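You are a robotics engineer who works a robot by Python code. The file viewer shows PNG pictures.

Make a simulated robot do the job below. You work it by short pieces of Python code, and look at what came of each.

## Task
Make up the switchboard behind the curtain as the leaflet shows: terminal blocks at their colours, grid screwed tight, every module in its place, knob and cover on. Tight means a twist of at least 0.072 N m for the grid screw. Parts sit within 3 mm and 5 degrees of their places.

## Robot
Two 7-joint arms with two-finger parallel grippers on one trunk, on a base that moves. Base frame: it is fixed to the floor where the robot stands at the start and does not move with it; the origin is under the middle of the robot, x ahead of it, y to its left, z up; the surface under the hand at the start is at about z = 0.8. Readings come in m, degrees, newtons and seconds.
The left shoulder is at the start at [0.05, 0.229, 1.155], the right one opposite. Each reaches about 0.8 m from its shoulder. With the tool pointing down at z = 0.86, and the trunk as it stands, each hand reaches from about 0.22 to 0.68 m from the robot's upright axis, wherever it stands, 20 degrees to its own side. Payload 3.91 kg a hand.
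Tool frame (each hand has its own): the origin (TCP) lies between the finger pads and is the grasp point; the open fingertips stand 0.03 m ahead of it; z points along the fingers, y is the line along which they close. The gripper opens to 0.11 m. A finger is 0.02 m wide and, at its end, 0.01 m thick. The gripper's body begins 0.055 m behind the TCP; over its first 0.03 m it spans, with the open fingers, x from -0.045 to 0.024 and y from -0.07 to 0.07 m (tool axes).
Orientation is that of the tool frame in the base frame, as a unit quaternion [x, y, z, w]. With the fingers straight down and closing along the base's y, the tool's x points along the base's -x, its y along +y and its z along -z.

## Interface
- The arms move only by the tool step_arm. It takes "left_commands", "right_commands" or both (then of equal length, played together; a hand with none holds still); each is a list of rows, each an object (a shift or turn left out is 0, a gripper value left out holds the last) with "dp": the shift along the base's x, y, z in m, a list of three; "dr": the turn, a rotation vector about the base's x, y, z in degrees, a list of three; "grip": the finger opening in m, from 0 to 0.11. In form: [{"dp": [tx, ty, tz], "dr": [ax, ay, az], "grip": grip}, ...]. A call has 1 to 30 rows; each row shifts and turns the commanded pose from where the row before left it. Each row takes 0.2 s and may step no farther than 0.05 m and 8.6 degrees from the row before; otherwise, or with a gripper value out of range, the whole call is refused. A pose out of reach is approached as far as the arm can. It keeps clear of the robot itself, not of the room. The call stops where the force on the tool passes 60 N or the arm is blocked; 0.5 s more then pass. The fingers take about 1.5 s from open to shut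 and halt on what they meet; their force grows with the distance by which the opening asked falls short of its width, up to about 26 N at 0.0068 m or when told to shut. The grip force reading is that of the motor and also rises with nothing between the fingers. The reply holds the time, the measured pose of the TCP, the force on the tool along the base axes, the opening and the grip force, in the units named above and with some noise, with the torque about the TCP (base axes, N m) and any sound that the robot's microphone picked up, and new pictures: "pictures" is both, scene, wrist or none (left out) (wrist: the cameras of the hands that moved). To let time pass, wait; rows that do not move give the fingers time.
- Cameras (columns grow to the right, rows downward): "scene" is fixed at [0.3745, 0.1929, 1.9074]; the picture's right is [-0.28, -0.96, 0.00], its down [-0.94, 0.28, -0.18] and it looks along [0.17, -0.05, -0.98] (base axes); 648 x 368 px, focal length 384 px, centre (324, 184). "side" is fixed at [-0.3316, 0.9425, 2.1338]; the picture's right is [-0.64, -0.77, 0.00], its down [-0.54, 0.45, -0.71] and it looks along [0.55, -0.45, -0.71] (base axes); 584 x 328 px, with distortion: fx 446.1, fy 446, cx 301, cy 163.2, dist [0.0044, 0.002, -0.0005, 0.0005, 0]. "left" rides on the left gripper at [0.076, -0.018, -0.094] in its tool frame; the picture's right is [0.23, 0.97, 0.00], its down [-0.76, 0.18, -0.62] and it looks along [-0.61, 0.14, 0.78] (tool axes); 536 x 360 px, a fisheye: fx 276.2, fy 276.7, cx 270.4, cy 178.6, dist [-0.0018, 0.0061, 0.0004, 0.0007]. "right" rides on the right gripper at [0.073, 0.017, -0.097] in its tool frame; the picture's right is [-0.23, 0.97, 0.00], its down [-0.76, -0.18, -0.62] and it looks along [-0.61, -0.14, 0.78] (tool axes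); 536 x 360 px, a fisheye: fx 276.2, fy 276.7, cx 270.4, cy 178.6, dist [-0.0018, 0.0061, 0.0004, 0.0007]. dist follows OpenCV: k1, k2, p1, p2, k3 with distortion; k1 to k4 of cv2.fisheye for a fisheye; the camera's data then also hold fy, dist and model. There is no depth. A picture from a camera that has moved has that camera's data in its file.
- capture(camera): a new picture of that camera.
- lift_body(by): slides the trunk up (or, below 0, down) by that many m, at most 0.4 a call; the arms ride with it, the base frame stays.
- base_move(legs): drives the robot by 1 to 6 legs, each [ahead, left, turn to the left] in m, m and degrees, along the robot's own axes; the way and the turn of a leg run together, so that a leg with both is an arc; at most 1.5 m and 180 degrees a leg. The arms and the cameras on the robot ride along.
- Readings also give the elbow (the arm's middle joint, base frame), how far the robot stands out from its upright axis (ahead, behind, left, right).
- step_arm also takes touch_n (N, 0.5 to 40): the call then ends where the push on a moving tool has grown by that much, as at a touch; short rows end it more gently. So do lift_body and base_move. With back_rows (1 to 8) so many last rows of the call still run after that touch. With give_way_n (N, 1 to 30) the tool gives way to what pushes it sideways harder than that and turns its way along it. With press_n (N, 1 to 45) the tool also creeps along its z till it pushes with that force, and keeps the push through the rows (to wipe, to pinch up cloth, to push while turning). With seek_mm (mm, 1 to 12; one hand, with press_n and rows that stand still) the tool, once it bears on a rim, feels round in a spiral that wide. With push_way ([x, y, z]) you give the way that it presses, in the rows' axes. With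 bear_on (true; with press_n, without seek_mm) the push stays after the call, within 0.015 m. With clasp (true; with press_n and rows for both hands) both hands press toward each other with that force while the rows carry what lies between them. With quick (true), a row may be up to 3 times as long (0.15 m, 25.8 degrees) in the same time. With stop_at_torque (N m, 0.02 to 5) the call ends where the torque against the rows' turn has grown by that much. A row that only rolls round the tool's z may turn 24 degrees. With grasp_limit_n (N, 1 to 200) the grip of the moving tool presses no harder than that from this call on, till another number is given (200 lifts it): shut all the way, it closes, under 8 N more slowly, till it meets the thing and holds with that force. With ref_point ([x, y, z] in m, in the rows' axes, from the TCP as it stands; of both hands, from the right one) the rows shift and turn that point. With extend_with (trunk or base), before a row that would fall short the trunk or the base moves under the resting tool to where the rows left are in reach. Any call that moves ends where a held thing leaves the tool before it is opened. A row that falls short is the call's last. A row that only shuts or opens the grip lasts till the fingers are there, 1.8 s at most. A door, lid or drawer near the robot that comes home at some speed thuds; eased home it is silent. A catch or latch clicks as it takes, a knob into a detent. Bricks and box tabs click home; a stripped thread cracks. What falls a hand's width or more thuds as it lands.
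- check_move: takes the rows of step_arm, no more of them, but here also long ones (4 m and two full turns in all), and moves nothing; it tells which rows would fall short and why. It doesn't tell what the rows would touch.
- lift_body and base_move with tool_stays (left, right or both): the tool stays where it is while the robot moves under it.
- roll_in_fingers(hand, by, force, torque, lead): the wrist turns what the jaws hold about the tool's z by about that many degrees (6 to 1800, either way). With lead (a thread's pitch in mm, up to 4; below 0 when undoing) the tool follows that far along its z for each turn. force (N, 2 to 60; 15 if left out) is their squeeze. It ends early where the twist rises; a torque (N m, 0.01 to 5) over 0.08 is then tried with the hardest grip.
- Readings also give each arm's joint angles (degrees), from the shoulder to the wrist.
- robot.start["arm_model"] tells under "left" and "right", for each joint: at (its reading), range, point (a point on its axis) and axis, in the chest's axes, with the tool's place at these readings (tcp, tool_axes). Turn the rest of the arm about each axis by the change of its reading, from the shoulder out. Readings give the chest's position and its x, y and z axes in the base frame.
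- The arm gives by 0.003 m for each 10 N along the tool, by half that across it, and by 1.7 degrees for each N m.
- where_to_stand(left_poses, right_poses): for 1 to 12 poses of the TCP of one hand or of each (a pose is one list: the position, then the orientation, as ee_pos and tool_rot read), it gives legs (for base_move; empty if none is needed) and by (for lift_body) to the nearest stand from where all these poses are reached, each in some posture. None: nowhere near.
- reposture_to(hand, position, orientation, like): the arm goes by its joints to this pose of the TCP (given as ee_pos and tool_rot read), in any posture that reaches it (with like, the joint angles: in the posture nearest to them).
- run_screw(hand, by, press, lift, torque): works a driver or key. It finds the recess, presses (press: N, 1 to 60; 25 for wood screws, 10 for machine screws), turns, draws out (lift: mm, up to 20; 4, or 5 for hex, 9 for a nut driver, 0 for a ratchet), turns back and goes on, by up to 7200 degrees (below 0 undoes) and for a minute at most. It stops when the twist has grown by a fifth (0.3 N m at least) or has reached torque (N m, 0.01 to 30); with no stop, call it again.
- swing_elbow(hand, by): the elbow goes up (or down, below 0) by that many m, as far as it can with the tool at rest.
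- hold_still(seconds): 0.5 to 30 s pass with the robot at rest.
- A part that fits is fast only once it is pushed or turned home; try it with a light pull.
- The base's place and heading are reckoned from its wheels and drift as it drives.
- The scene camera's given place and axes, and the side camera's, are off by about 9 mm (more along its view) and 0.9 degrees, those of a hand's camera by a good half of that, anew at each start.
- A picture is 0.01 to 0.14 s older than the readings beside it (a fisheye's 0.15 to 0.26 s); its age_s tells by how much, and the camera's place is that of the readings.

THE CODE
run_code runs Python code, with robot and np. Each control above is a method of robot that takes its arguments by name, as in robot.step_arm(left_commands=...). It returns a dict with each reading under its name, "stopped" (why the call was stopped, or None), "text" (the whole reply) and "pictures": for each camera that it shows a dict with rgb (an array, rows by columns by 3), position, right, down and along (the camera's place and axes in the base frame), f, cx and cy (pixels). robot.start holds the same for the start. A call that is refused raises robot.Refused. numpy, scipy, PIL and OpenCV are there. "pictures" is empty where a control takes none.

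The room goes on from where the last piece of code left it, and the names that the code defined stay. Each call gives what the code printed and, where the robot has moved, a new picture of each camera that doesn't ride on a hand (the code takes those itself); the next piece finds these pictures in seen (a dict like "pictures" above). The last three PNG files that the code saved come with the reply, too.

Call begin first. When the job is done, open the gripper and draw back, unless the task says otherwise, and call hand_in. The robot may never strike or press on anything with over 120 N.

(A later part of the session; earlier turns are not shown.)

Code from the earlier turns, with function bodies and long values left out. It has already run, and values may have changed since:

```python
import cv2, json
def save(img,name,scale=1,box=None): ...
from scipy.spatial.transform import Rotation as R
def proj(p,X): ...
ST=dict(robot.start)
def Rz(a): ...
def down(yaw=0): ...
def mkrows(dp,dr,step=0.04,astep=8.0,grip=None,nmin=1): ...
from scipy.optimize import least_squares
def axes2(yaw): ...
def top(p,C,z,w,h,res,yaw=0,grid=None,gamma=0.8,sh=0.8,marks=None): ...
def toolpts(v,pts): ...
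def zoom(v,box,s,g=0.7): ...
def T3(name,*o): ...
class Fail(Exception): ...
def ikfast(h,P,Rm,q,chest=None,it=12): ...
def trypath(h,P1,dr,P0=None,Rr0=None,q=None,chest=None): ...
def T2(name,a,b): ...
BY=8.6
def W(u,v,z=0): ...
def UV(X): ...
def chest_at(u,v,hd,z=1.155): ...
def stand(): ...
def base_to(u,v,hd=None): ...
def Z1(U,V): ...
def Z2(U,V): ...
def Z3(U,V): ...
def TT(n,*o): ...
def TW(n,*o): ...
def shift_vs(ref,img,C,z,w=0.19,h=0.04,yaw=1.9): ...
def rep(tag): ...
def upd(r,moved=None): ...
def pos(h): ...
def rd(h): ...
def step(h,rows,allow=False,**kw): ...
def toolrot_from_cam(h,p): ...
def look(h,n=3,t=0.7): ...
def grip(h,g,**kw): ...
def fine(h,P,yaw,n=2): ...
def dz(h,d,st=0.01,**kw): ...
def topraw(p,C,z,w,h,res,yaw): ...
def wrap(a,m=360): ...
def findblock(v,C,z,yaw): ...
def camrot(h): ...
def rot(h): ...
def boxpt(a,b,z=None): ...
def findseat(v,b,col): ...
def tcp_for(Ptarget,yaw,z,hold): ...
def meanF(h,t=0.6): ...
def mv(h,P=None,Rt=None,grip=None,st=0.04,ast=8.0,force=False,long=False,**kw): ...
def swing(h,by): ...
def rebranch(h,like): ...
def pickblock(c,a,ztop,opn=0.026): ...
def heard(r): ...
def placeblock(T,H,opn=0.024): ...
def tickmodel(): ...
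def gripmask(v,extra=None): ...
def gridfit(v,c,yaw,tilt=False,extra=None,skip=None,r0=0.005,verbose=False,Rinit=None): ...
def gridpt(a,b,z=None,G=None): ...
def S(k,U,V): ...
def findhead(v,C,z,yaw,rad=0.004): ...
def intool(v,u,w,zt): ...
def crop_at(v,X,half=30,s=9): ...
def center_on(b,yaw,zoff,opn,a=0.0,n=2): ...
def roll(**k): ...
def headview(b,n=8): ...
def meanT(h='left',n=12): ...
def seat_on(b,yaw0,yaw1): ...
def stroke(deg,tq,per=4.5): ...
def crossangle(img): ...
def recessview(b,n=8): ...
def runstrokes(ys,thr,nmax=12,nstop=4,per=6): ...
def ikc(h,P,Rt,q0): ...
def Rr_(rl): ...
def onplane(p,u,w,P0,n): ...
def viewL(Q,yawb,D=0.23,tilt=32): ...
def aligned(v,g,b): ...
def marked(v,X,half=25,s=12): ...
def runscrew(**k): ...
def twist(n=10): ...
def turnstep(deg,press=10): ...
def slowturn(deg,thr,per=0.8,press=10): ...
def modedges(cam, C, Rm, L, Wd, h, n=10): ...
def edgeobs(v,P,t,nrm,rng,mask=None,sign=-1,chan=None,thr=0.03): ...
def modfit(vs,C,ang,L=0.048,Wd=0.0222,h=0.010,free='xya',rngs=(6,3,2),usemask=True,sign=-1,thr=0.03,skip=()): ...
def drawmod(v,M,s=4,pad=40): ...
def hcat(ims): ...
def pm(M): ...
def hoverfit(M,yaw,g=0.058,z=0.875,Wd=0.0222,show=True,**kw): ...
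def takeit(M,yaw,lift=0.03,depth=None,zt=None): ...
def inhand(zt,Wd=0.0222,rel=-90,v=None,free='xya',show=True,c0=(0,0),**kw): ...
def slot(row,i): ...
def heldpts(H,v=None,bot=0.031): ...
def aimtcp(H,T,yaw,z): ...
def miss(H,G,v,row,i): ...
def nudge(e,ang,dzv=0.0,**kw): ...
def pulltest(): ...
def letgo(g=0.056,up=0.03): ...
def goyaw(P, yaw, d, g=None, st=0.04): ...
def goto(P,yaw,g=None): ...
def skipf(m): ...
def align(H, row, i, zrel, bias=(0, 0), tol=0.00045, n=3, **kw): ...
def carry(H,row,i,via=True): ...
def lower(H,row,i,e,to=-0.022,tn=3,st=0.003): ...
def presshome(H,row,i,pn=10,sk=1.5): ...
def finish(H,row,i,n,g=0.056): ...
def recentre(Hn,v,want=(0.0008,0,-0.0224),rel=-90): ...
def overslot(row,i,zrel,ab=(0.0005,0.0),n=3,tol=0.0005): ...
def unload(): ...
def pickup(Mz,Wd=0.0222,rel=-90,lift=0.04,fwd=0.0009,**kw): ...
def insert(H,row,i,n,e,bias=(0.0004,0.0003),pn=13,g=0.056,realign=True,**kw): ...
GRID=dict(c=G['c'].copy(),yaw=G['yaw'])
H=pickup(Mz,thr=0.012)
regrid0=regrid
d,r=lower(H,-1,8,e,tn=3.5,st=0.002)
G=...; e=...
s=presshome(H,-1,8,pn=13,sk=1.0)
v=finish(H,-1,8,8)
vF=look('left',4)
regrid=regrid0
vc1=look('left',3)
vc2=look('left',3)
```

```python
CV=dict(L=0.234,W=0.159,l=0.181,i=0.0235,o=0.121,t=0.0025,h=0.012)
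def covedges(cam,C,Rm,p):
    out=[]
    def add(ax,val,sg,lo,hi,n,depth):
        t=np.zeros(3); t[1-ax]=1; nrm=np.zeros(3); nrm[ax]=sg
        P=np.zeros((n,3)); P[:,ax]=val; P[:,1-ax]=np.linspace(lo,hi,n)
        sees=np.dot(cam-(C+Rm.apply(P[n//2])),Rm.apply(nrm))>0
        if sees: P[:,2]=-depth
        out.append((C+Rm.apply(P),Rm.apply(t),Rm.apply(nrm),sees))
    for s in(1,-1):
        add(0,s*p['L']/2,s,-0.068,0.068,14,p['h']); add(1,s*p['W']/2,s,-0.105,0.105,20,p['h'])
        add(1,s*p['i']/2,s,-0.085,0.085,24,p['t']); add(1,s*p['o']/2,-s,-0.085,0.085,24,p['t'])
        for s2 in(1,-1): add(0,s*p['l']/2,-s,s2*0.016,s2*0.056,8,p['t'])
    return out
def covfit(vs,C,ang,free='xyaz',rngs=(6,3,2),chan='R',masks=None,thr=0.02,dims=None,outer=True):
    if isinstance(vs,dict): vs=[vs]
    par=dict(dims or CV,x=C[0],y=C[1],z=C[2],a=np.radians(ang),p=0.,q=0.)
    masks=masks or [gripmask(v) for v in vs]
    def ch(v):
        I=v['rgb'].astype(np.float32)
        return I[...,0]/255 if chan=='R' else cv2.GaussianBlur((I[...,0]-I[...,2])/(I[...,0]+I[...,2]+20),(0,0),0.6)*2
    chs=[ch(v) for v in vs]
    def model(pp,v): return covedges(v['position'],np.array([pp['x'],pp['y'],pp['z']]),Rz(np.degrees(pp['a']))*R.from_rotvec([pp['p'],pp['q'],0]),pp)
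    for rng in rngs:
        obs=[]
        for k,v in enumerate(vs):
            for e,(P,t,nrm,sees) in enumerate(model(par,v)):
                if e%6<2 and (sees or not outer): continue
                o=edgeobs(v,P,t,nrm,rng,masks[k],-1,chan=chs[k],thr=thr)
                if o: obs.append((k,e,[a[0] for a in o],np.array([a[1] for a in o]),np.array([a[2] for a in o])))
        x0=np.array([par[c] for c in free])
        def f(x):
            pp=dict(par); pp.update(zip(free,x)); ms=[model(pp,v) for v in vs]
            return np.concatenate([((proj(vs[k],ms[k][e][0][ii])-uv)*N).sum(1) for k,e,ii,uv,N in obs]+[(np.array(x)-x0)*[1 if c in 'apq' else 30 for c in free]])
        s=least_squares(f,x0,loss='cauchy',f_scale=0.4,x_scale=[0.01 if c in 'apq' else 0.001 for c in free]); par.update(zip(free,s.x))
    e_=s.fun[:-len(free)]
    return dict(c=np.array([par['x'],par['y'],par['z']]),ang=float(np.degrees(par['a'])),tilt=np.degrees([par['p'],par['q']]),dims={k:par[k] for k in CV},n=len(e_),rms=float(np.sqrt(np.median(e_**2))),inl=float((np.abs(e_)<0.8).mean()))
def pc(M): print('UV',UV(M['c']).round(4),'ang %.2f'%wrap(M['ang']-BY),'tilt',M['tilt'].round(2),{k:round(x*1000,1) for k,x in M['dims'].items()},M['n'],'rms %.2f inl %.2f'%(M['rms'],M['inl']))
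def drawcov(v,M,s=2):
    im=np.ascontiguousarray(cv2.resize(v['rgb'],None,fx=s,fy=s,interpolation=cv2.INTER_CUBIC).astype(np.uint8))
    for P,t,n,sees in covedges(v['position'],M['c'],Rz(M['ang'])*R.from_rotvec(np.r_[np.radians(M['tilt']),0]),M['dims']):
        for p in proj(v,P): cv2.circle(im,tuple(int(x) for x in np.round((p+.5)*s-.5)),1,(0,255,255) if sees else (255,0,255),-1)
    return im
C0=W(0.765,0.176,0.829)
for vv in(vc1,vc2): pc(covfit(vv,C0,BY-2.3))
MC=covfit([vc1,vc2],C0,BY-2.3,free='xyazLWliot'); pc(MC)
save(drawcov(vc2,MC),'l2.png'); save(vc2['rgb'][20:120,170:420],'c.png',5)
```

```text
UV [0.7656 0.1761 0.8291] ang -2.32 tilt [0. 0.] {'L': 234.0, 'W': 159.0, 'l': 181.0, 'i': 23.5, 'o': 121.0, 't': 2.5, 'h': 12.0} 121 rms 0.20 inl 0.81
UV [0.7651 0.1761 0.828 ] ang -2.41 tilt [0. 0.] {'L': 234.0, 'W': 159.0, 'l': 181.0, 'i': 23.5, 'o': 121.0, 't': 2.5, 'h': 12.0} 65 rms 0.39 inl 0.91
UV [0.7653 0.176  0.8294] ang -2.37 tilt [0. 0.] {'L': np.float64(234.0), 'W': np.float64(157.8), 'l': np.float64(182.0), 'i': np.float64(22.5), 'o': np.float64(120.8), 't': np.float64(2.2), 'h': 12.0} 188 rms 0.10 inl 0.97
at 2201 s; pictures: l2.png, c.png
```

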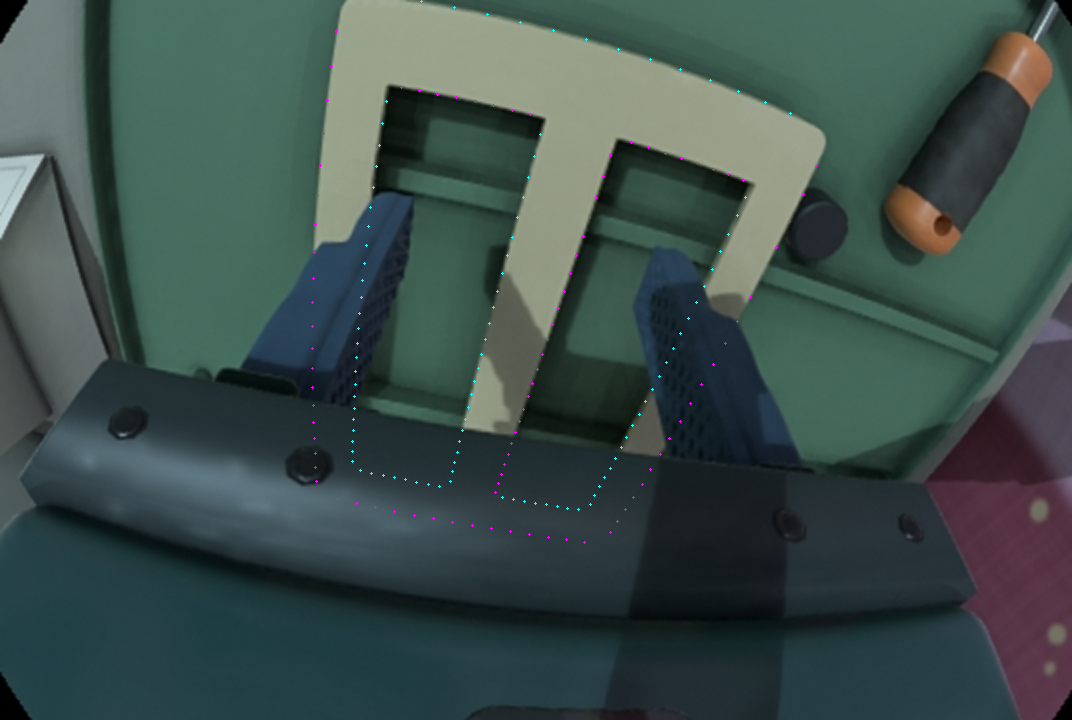

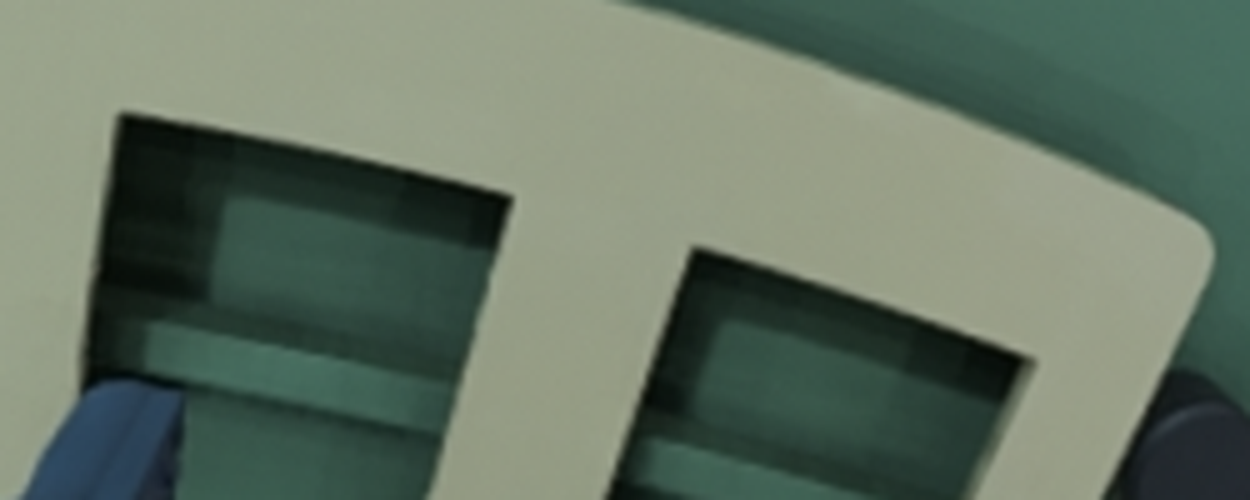

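```python
CV=dict(L=0.234,W=0.1578,l=0.182,i=0.0225,o=0.1208,t=0.0024,h=0.012)
CVA=MC['ang']+180; OFF=0.03375
mv('left',[*pos('left')[:2],0.92],None)
goto(W(0.72,0.17,0.92),BY+90,0.036)
Pg=MC['c']-OFF*axes2(CVA)[0]
goto([Pg[0],Pg[1],0.895],CVA)
mv('left',[Pg[0],Pg[1],0.868],CVA,st=0.01,touch_n=3); fine('left',[Pg[0],Pg[1],0.868],CVA)
v=look('left',3); M=covfit(v,MC['c'],CVA); pc(M); Mt=covfit(v,MC['c'],CVA,free='xyazpq'); pc(Mt)
print((v['rot']*down(0).inv()).inv().apply(M['c']-v['tcp'])*1000, ST['left_joint angles'])
save(drawcov(v,M),'l.png')
```

```text
q [60.9, 97.5, -72.1, 94.4, -87.5, 78.8, -52.6] elbow [0.474 0.333 1.166]
q [61.6, 83.2, -70.5, 68.9, -89.7, 80.4, 22.9] elbow [0.522 0.286 1.133]
UV [0.765  0.1764 0.8291] ang 177.59 tilt [0. 0.] {'L': 234.0, 'W': 157.8, 'l': 182.0, 'i': 22.5, 'o': 120.8, 't': 2.4, 'h': 12.0} 69 rms 0.13 inl 0.93
UV [0.765  0.1764 0.8294] ang 177.59 tilt [ 0.15 -0.34] {'L': 234.0, 'W': 157.8, 'l': 182.0, 'i': 22.5, 'o': 120.8, 't': 2.4, 'h': 12.0} 70 rms 0.10 inl 0.91
[ 34.3899  -0.1795 -39.0211] [59.0, 81.5, -71.6, 67.0, -89.2, 77.0, 22.5]
at 2212 s; pictures: scene, side, l.png
```

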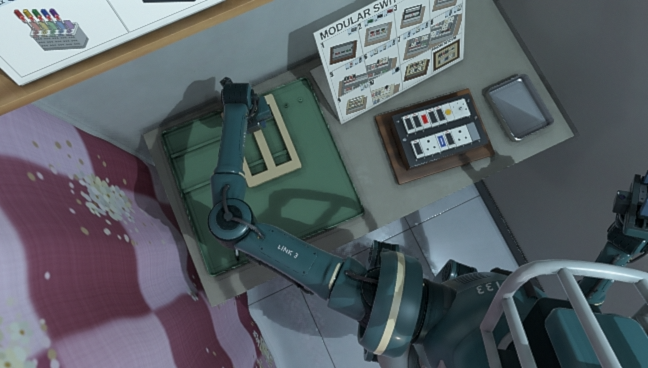

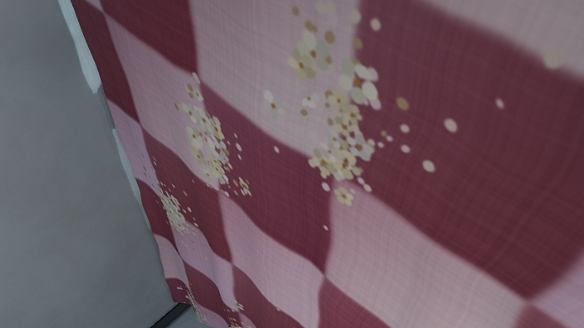

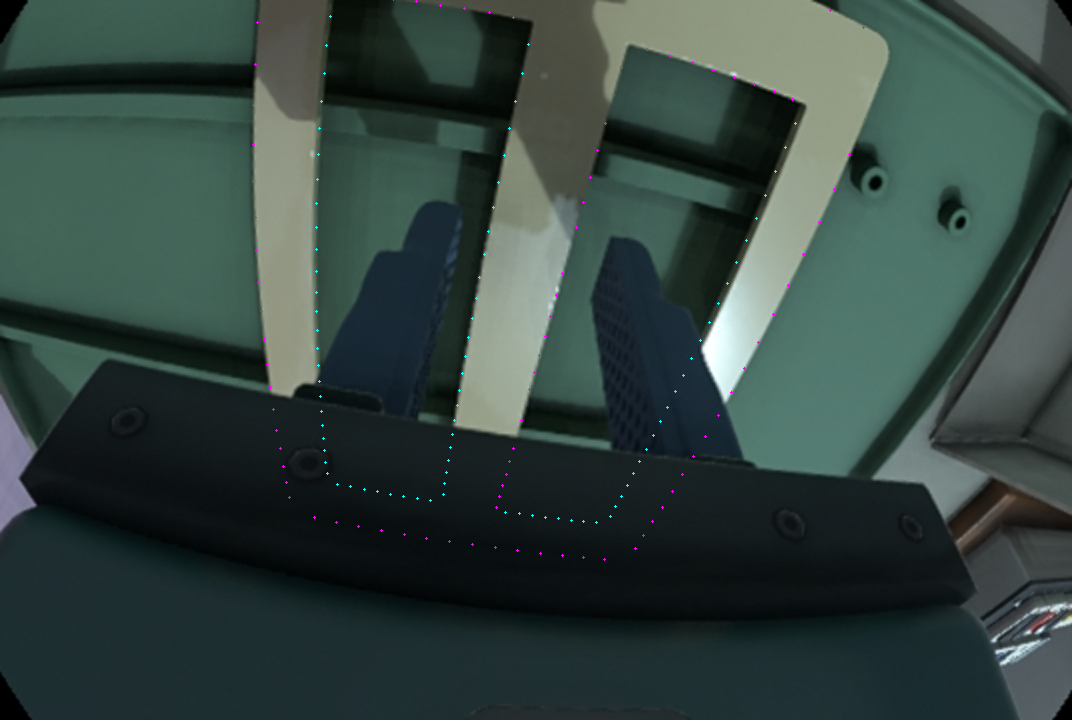

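```python
def toolview(v):
    B=v['rot']*down(0).inv(); q=dict(v); q.pop('_g',None); q['position']=B.inv().apply(v['position']-v['tcp'])
    for k in('right','down','along'): q[k]=B.inv().apply(v[k])
    return q
def covhand(v=None,c0=(0.034,0,-0.0265),free='xyazpq',show=True,**kw):
    v=look('left',3) if v is None else v; q=toolview(v)
    M=covfit(q,np.array(c0),0.0,free=free,masks=[gripmask(v)],**kw)
    print('cover in hand',(M['c']*1000).round(2),'ang %.2f'%M['ang'],'tilt',M['tilt'].round(2),M['n'],'rms %.2f inl %.2f'%(M['rms'],M['inl']))
    if show: save(drawcov(q,M),'l.png')
    return M,v
dz('left',-0.0125,st=0.004,touch_n=3)
Hc,v=covhand(free='xyaz',show=False)
er=Hc['c'][2]+0.0264
if abs(er)>0.0006:
    dz('left',er,touch_n=3); Hc,v=covhand(free='xyaz',show=False)
F0=meanF('left') if False else None
grip('left',0); print(ST['left_finger_gap'],ST['left_gripper_force'],ST['left_contact_force'])
dz('left',0.006,st=0.002)
r=upd(robot.hold_still(seconds=1.0)); print(ST['left_mean force'],ST['left_wrist_torque'],ST['left_finger_gap'])
Hc,v=covhand()
```

```text
cover in hand [ 34.54  -0.14 -26.18] ang -0.03 tilt [0. 0.] 65 rms 0.16 inl 0.91
0.0217 26.2 [-0.3, -0.2, 0.5]
[0.27, 0.15, -0.95] [0.02, -0.1, -0.01] 0.0217
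cover in hand [ 34.59  -0.31 -26.31] ang 0.00 tilt [ 0.18 -0.03] 53 rms 0.10 inl 0.91
at 2218 s; pictures: scene, side, l.png
```

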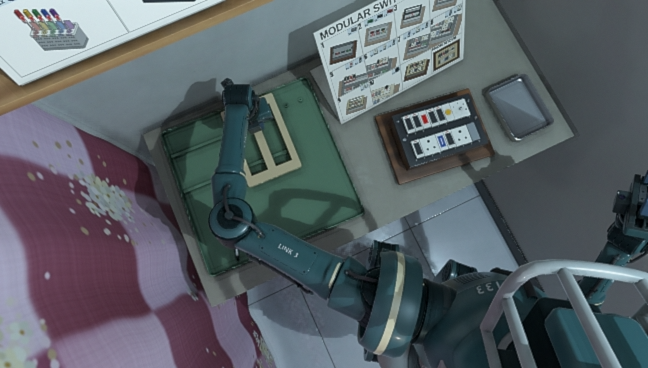

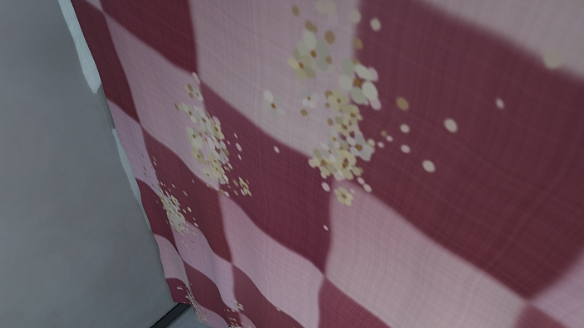

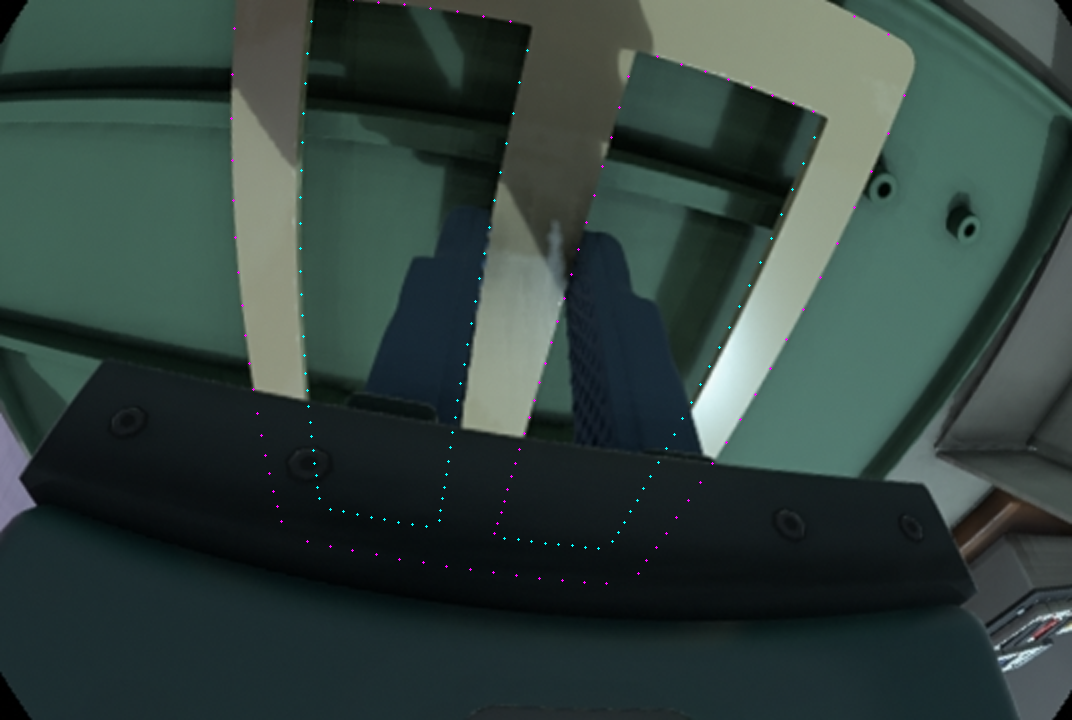

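```python
mv('left',[*pos('left')[:2],0.925],None,st=0.015)
mv('left',W(0.64,0.11,0.955),None,st=0.02)
yawC=GRID['yaw']+90
mv('left',W(0.60,0.02,0.955),yawC,st=0.02,ast=4)
Hc2,v=covhand(show=False)
Tc=gridpt(0.0,0.0)-Rz(yawC).apply(Hc2['c'])
mv('left',[Tc[0],Tc[1],0.955],yawC,st=0.02); fine('left',[Tc[0],Tc[1],0.955],yawC)
mv('left',[Tc[0],Tc[1],0.935],yawC,st=0.005,touch_n=3)
print(ST['left_joint angles'],ST['left_finger_gap'])
v=look('left',3); save(v['rgb'],'l.png',2)
save(top(v,gridpt(0,-0.03),0.8795,0.16,0.16,0.0002,GRID['yaw'],grid=0.01),'t.png')
```

```text
cover in hand [ 34.49  -0.14 -26.5 ] ang 0.05 tilt [0.08 0.14] 56 rms 0.09 inl 0.96
[76.6, 23.4, -74.4, 80.1, -104.0, 97.9, -3.3] 0.0217
at 2234 s; pictures: scene, side, l.png, t.png
```

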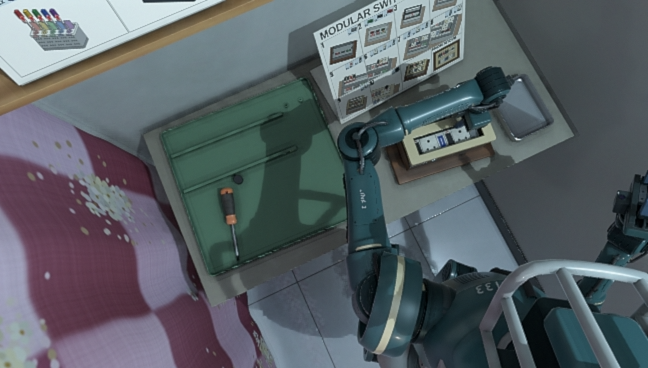

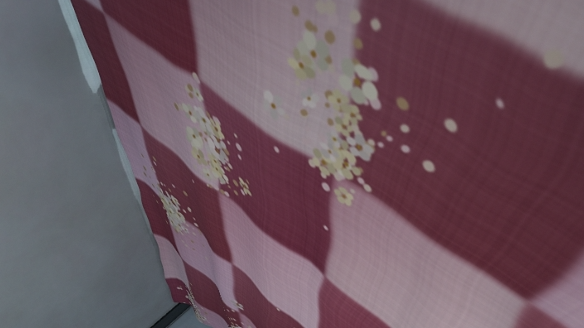

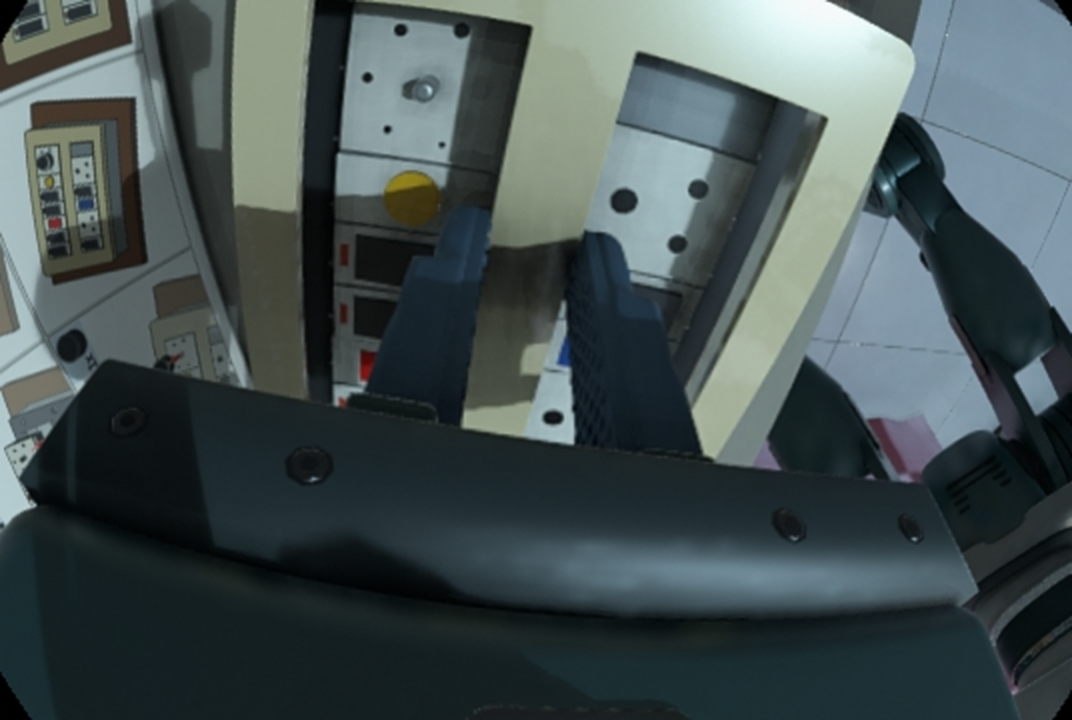

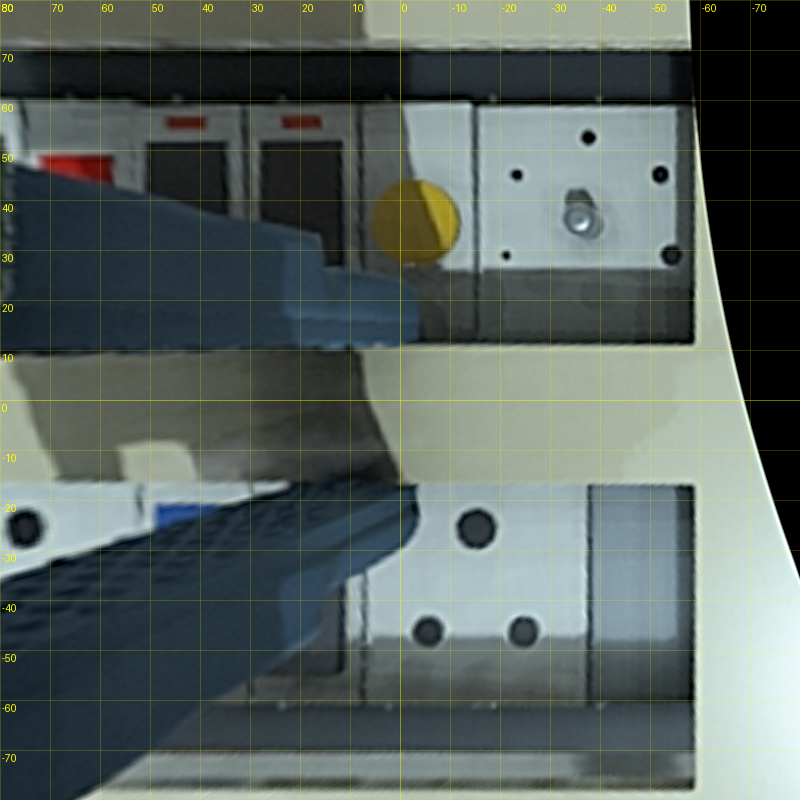

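```python
FEAT=[(0.036+0.0175*np.cos(np.radians(t)),-0.0675+0.0175*np.sin(np.radians(t)),r) for t,r in((110,.001),(55,.0012),(0,.0015),(-55,.0017),(-110,.002))]
for b0 in(-0.045,0.045): FEAT+=[(-0.036+0.0109,b0,.0038),(-0.036-0.0097,b0+0.0095,.003),(-0.036-0.0097,b0-0.0095,.003)]
FEAT=np.array(FEAT)
def featfit(v,c=None,yaw=None,mask=None,verbose=False,use=None):
    x=np.r_[(GRID['c'][:2] if c is None else c[:2]),0.8793 if c is None else c[2],np.radians(GRID['yaw'] if yaw is None else yaw)]
    Mo=np.c_[FEAT[:,:2],np.zeros(len(FEAT))]; mask=gripmask(v) if mask is None else mask
    wd=lambda x,Mo: x[:3]+Rz(np.degrees(x[3])).apply(Mo)
    q=dict(v); q['rgb']=np.log(v['rgb'].astype(np.float32).mean(2)+5)
    for it in range(3):
        X=wd(x,Mo); obs=[]; idx=[]
        for i,(u,w) in enumerate(proj(v,X)):
            if use is not None and i not in use: continue
            if not(8<u<528 and 8<w<352) or mask[int(w)-5:int(w)+6,int(u)-5:int(u)+6].min()==0: continue
            s=2*FEAT[i,2]+(0.007 if it==0 else 0.004); I,f=topraw(q,X[i],X[i][2],s,s,0.0002,np.degrees(x[3]))
            k=int((2*FEAT[i,2]+0.002)/0.0002)|1
            D=cv2.morphologyEx(I,cv2.MORPH_BLACKHAT,cv2.getStructuringElement(cv2.MORPH_ELLIPSE,(k,k)),borderType=cv2.BORDER_REPLICATE)
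            if D.max()<0.35: continue
            wg=np.clip(D-0.4*D.max(),0,0.3*D.max()); vv,uu=np.mgrid[:I.shape[0],:I.shape[1]]
            obs.append(proj(v,f((wg*uu).sum()/wg.sum(),(wg*vv).sum()/wg.sum()))); idx.append(i)
        obs=np.array(obs)
        if len(idx)<4: raise Fail(f'{len(idx)} features')
        s=least_squares(lambda y:(proj(v,wd(y,Mo[idx]))-obs).ravel(),x,loss='cauchy',f_scale=0.4,x_scale=0.01); x=s.x
    e_=s.fun.reshape(-1,2)
    if verbose: print(idx,e_.round(2).tolist())
    return dict(c=x[:3],yaw=np.degrees(x[3]),n=len(idx),rms=float(np.sqrt(np.median((e_**2).sum(1)))))
def covmiss(Hc,v=None,verbose=False):
    v=look('left',3) if v is None else v; Gm=featfit(v,verbose=verbose); B=v['rot']*down(0).inv()
    cc=v['tcp']+B.apply(Hc['c']); Rc=Rz(-Gm['yaw'])*B*Rz(Hc['ang'])*R.from_rotvec(np.r_[np.radians(Hc['tilt']),0])
    d=Rz(-Gm['yaw']).apply(cc-Gm['c']); ang=wrap(np.degrees(np.arctan2(*Rc.apply([1,0,0])[[1,0]]))-90); tz=Rc.apply([0,0,1])
    print('cover top - module tops: a %.2f b %.2f z %.2f, ang %.2f, lean a %.2f b %.2f | n %d rms %.2f'%(*(d*1000),ang,*np.degrees(tz[:2]),Gm['n'],Gm['rms']),Gm['c'].round(4),round(Gm['yaw'],2))
    return Gm['c']-cc,ang,v
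Hc,_=covhand(v,chan='Y',show=True); HcR,_=covhand(v,show=False)
e,ang,v=covmiss(Hc2,v,True)
```

```text
cover in hand [ 34.98  -0.38 -26.3 ] ang 0.23 tilt [0.33 0.54] 59 rms 0.20 inl 0.76
cover in hand [ 34.55   0.02 -26.72] ang 0.12 tilt [0.06 0.29] 54 rms 0.16 inl 0.98
[0, 1, 2, 3, 4, 5, 6, 7] [[-0.28, -0.14], [0.07, -0.03], [0.06, 0.05], [0.12, 0.23], [-1.08, -0.69], [0.03, 0.13], [0.08, -0.11], [-0.03, 0.11]]
cover top - module tops: a 0.84 b -0.26 z 29.66, ang 0.04, lean a 0.13 b -0.01 | n 8 rms 0.14 [ 0.6082 -0.1931  0.8788] 0.98
at 2234 s; pictures: l.png
```

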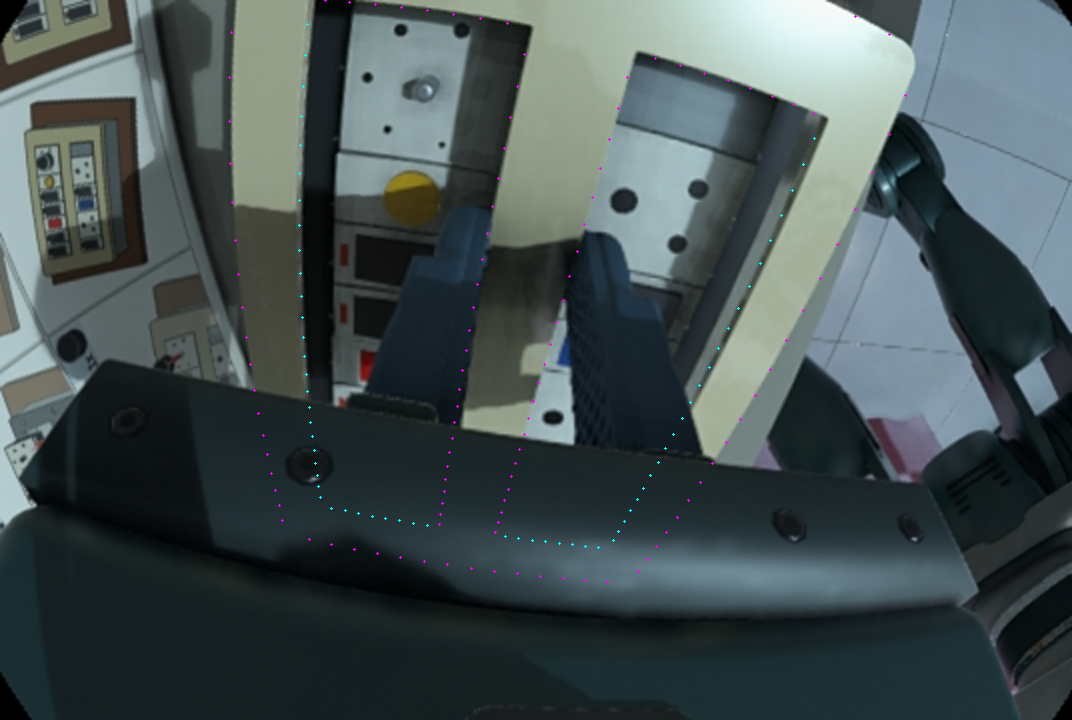

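```python
Hc=Hc2
step('left',mkrows([e[0]*0.8,e[1]*0.8,e[2]+0.009],[0,0,0],0.004),touch_n=3)
for k in range(3):
    e,ang,v=covmiss(Hc)
    if np.hypot(*e[:2])<0.0005 or k==2: break
    nudge(e*0.8,ang,0,touch_n=3)
print(ST['left_contact_force']); save(v['rgb'],'l.png',2)
```

```text
cover top - module tops: a 0.62 b 1.05 z 9.89, ang 0.03, lean a 0.07 b -0.03 | n 7 rms 0.21 [ 0.6078 -0.1939  0.8782] 1.05
cover top - module tops: a 0.28 b -0.42 z 9.56, ang 0.02, lean a 0.06 b -0.11 | n 7 rms 0.26 [ 0.6077 -0.1929  0.8787] 0.94
cover top - module tops: a 0.32 b -0.33 z 9.54, ang 0.03, lean a 0.06 b -0.11 | n 7 rms 0.26 [ 0.6074 -0.1927  0.8788] 0.95
[-0.5, 0.1, -1.2]
at 2239 s; pictures: scene, side, l.png
```

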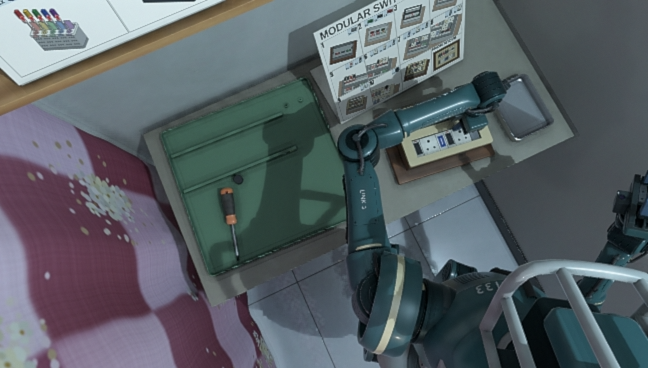

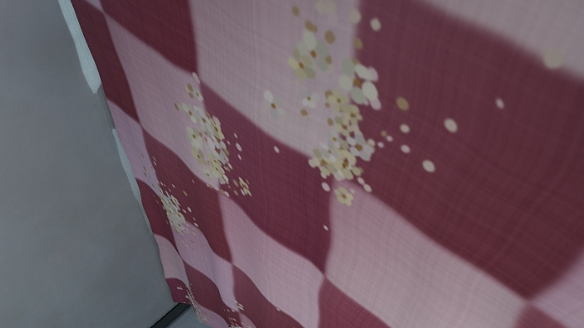

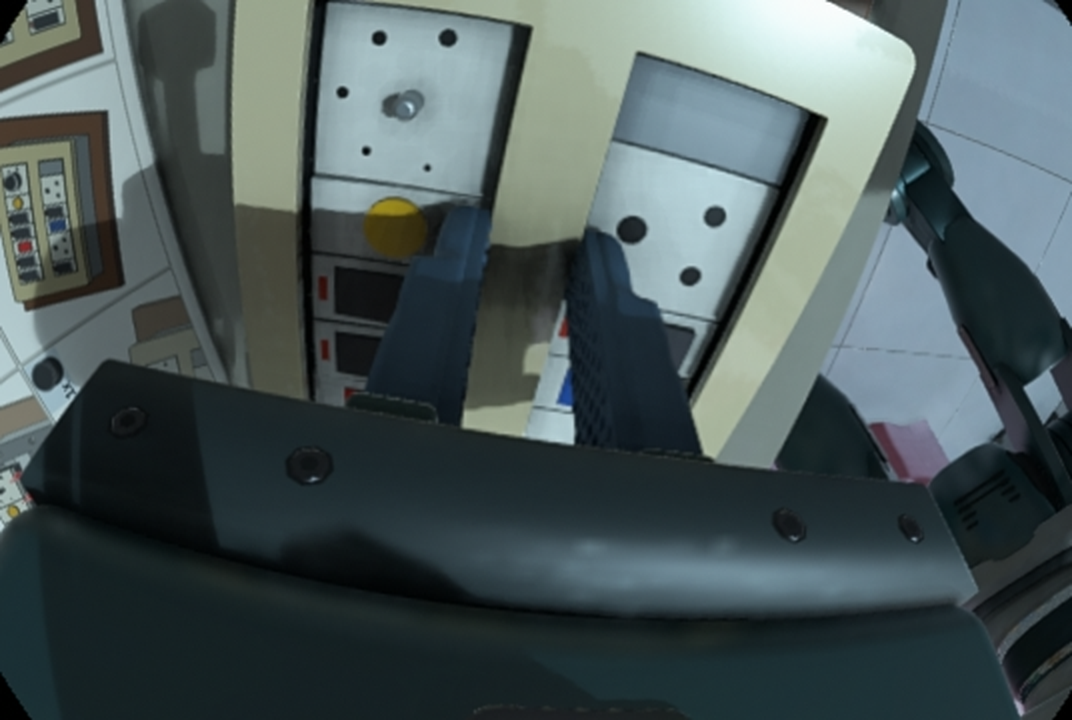

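```python
r=step('left',mkrows([0,0,-0.010],[0,0,0],0.001),touch_n=2.5,allow=True)
print(ST['left_contact_force'],ST['left_wrist_torque'],heard(r))
e,ang,v=covmiss(Hc); Hn,_=covhand(v,show=False); save(v['rgb'],'l.png',2)
```

```text
>> stopped in row 8 (left hand): the force on the tool changed by as much as was asked; the commanded pose now lies on the row's line, as far along as the tool got
[-0.9, -0.3, 0.6] [-0.04, 0.01, 0.01] []
cover top - module tops: a -0.21 b -0.13 z 5.27, ang 0.01, lean a 0.10 b -0.02 | n 7 rms 0.16 [ 0.61   -0.193   0.8772] 1.0
cover in hand [ 34.43  -0.26 -26.46] ang -0.04 tilt [0.14 0.09] 49 rms 0.12 inl 0.96
at 2242 s; pictures: scene, side, l.png
```

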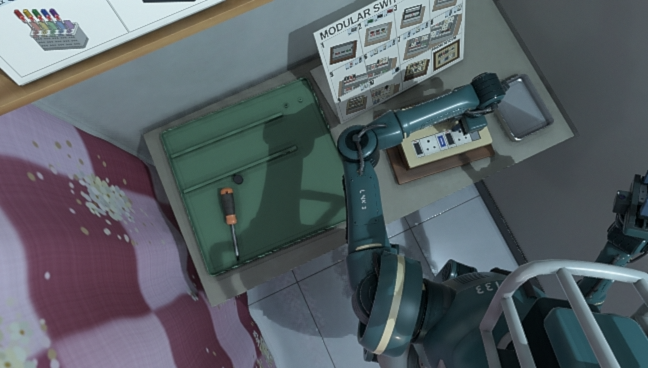

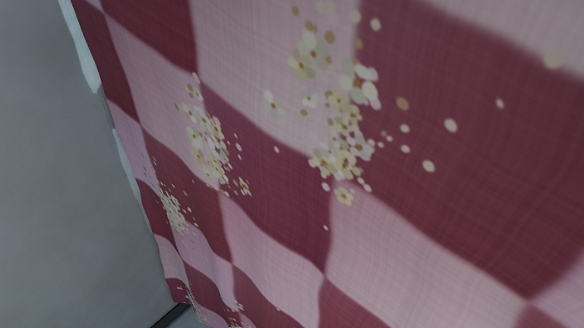

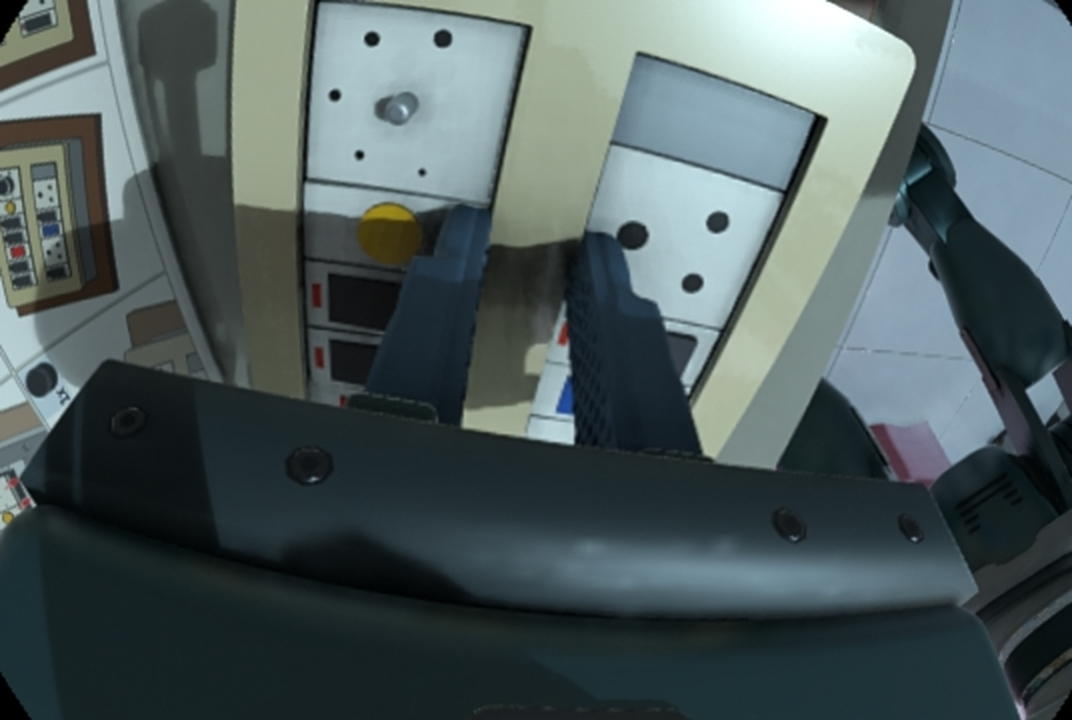

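```python
r=grip('left',0.028); print(heard(r),ST['left_finger_gap'])
r=upd(robot.hold_still(seconds=0.7)); print(heard(r))
dz('left',0.012,st=0.003,touch_n=3)
v=look('left',3); save(v['rgb'],'l.png',2)
def covseat(v,z0=0.0):
    Gm=featfit(v); M=covfit(v,Gm['c']+[0,0,z0],Gm['yaw']+90,free='xyazpq',rngs=(5,3,2),chan='Y',thr=0.01); M2=covfit(v,Gm['c']+[0,0,z0],Gm['yaw']+90,free='xyazpq',rngs=(5,3,2))
    for m in(M,M2): print('cover - module tops',(Rz(-Gm['yaw']).apply(m['c']-Gm['c'])*1000).round(2),'ang %.2f'%wrap(m['ang']-90-Gm['yaw']),'tilt',m['tilt'].round(2),m['n'],'rms %.2f inl %.2f'%(m['rms'],m['inl']))
    return Gm,M2
Gm,M=covseat(v,0.001)
```

```text
[] 0.0275
[]
cover - module tops [-0.41 -0.29 -1.18] ang 0.23 tilt [-0.18  2.04] 67 rms 0.31 inl 0.73
cover - module tops [-0.11 -0.56 -1.54] ang 0.06 tilt [ 0.18 -0.01] 55 rms 0.19 inl 0.89
at 2245 s; pictures: scene, side, l.png
```

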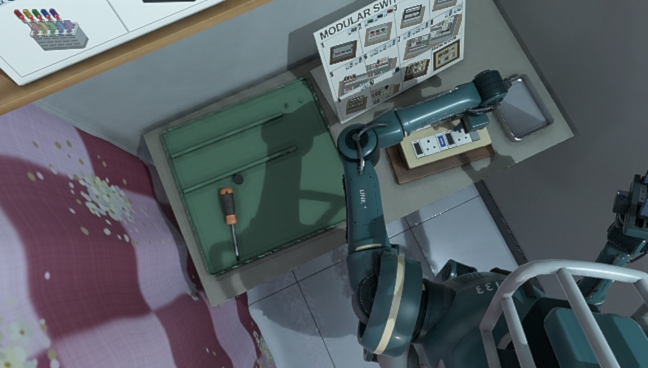

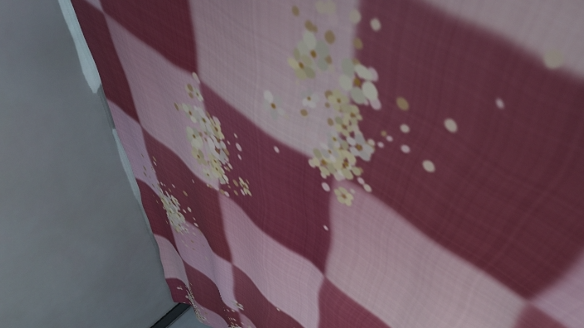

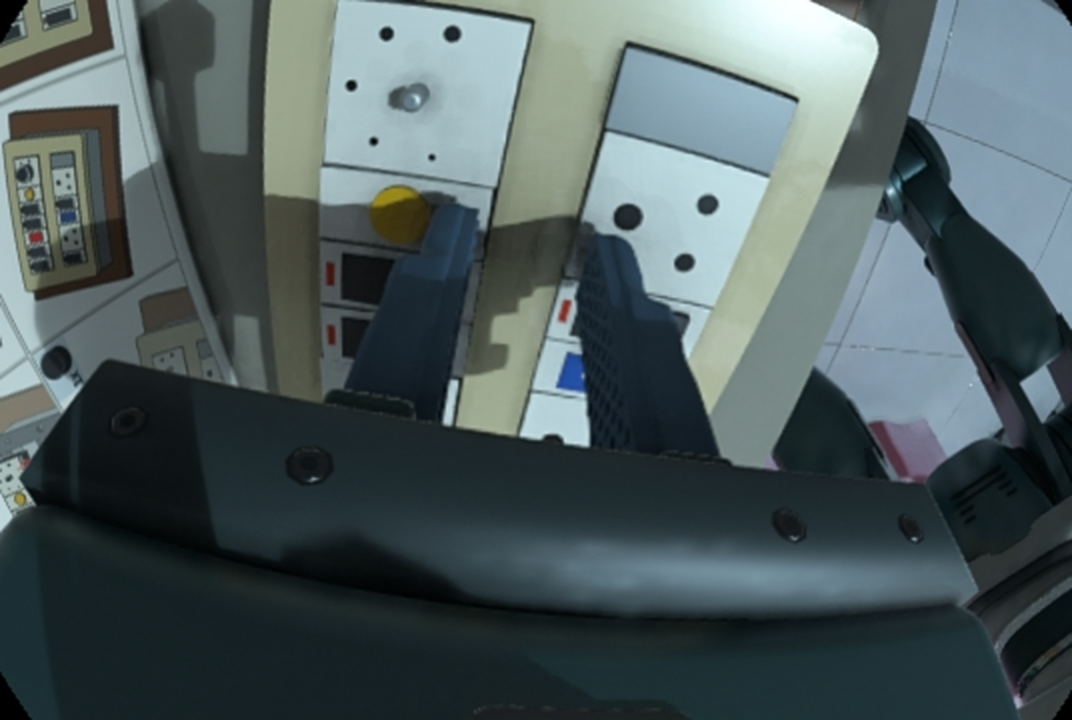

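```python
dz('left',0.01,st=0.005); grip('left',0.0)
P=Gm['c']+[0,0,0.030+0.012]
mv('left',P,Gm['yaw']+90,st=0.01); fine('left',P,Gm['yaw']+90)
v=look('left',3); save(v['rgb'],'l.png',2)
try:
    G2=featfit(v); print(G2, Rz(-G2['yaw']).apply(v['tcp']-G2['c'])*1000)
except Fail as x: print(x)
print(ST['left_finger_gap'])
```

```text
{'c': array([ 0.6084, -0.193 ,  0.879 ]), 'yaw': np.float64(1.004563797823889), 'n': 4, 'rms': 0.09965621547294727} [ 0.617   0.176  40.9436]
0.0
at 2249 s; pictures: scene, side, l.png
```

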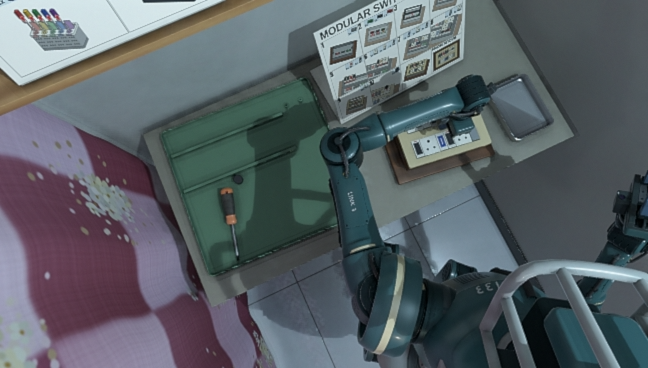

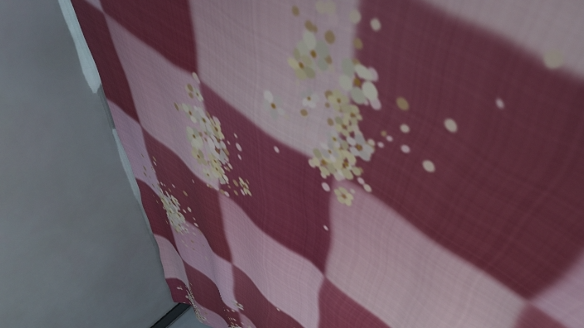

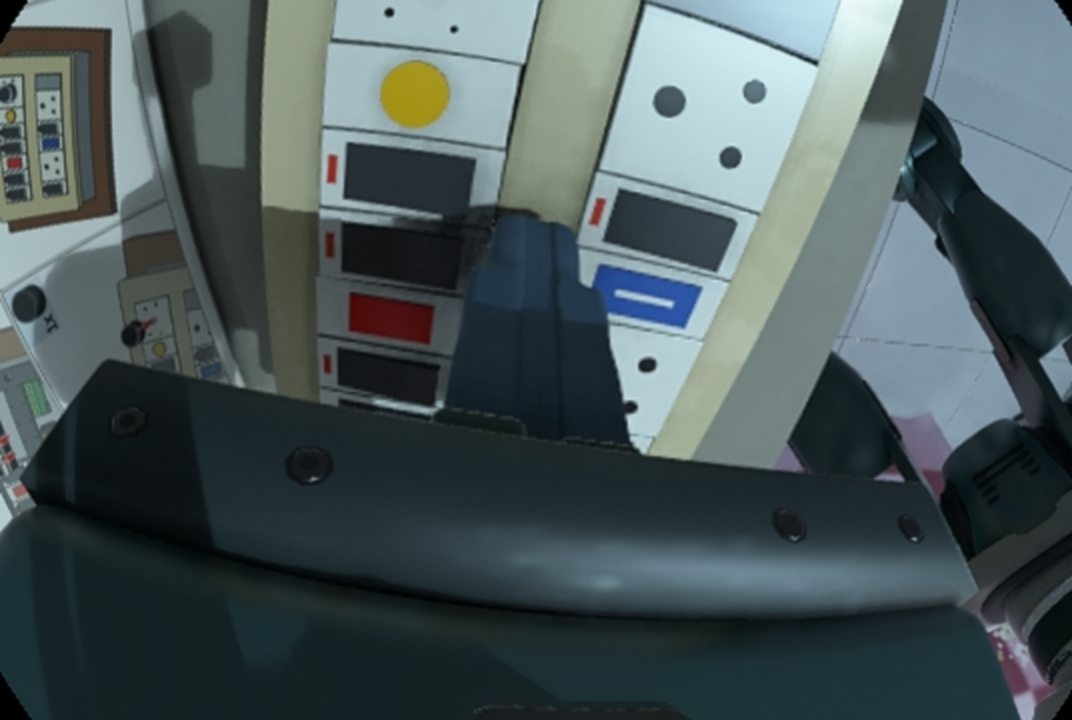

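```python
r=step('left',mkrows([-0.0004,0,-0.017],[0,0,0],0.002),touch_n=2.5,allow=True)
print('tip below module tops',(G2['c'][2]-(pos('left')[2]-0.030))*1000,heard(r),ST['left_contact_force'])
z0=pos('left')[2]
r=step('left',[{}]*10,press_n=15,allow=True); print('sank',(pos('left')[2]-z0)*1000,heard(r),ST['left_contact_force'])
v=look('left',2); save(v['rgb'],'l.png',2)
```

```text
>> heard: snap
  >> stopped in row 9 (left hand): the force on the tool changed by as much as was asked; the commanded pose now lies on the row's line, as far along as the tool got
tip below module tops 0.193029908815312 ['heard: snap'] [0.5, 0.4, 2.8]
sank -0.200000000000089 [] [-0.4, 3.1, 15.9]
at 2254 s; pictures: scene, side, l.png
```

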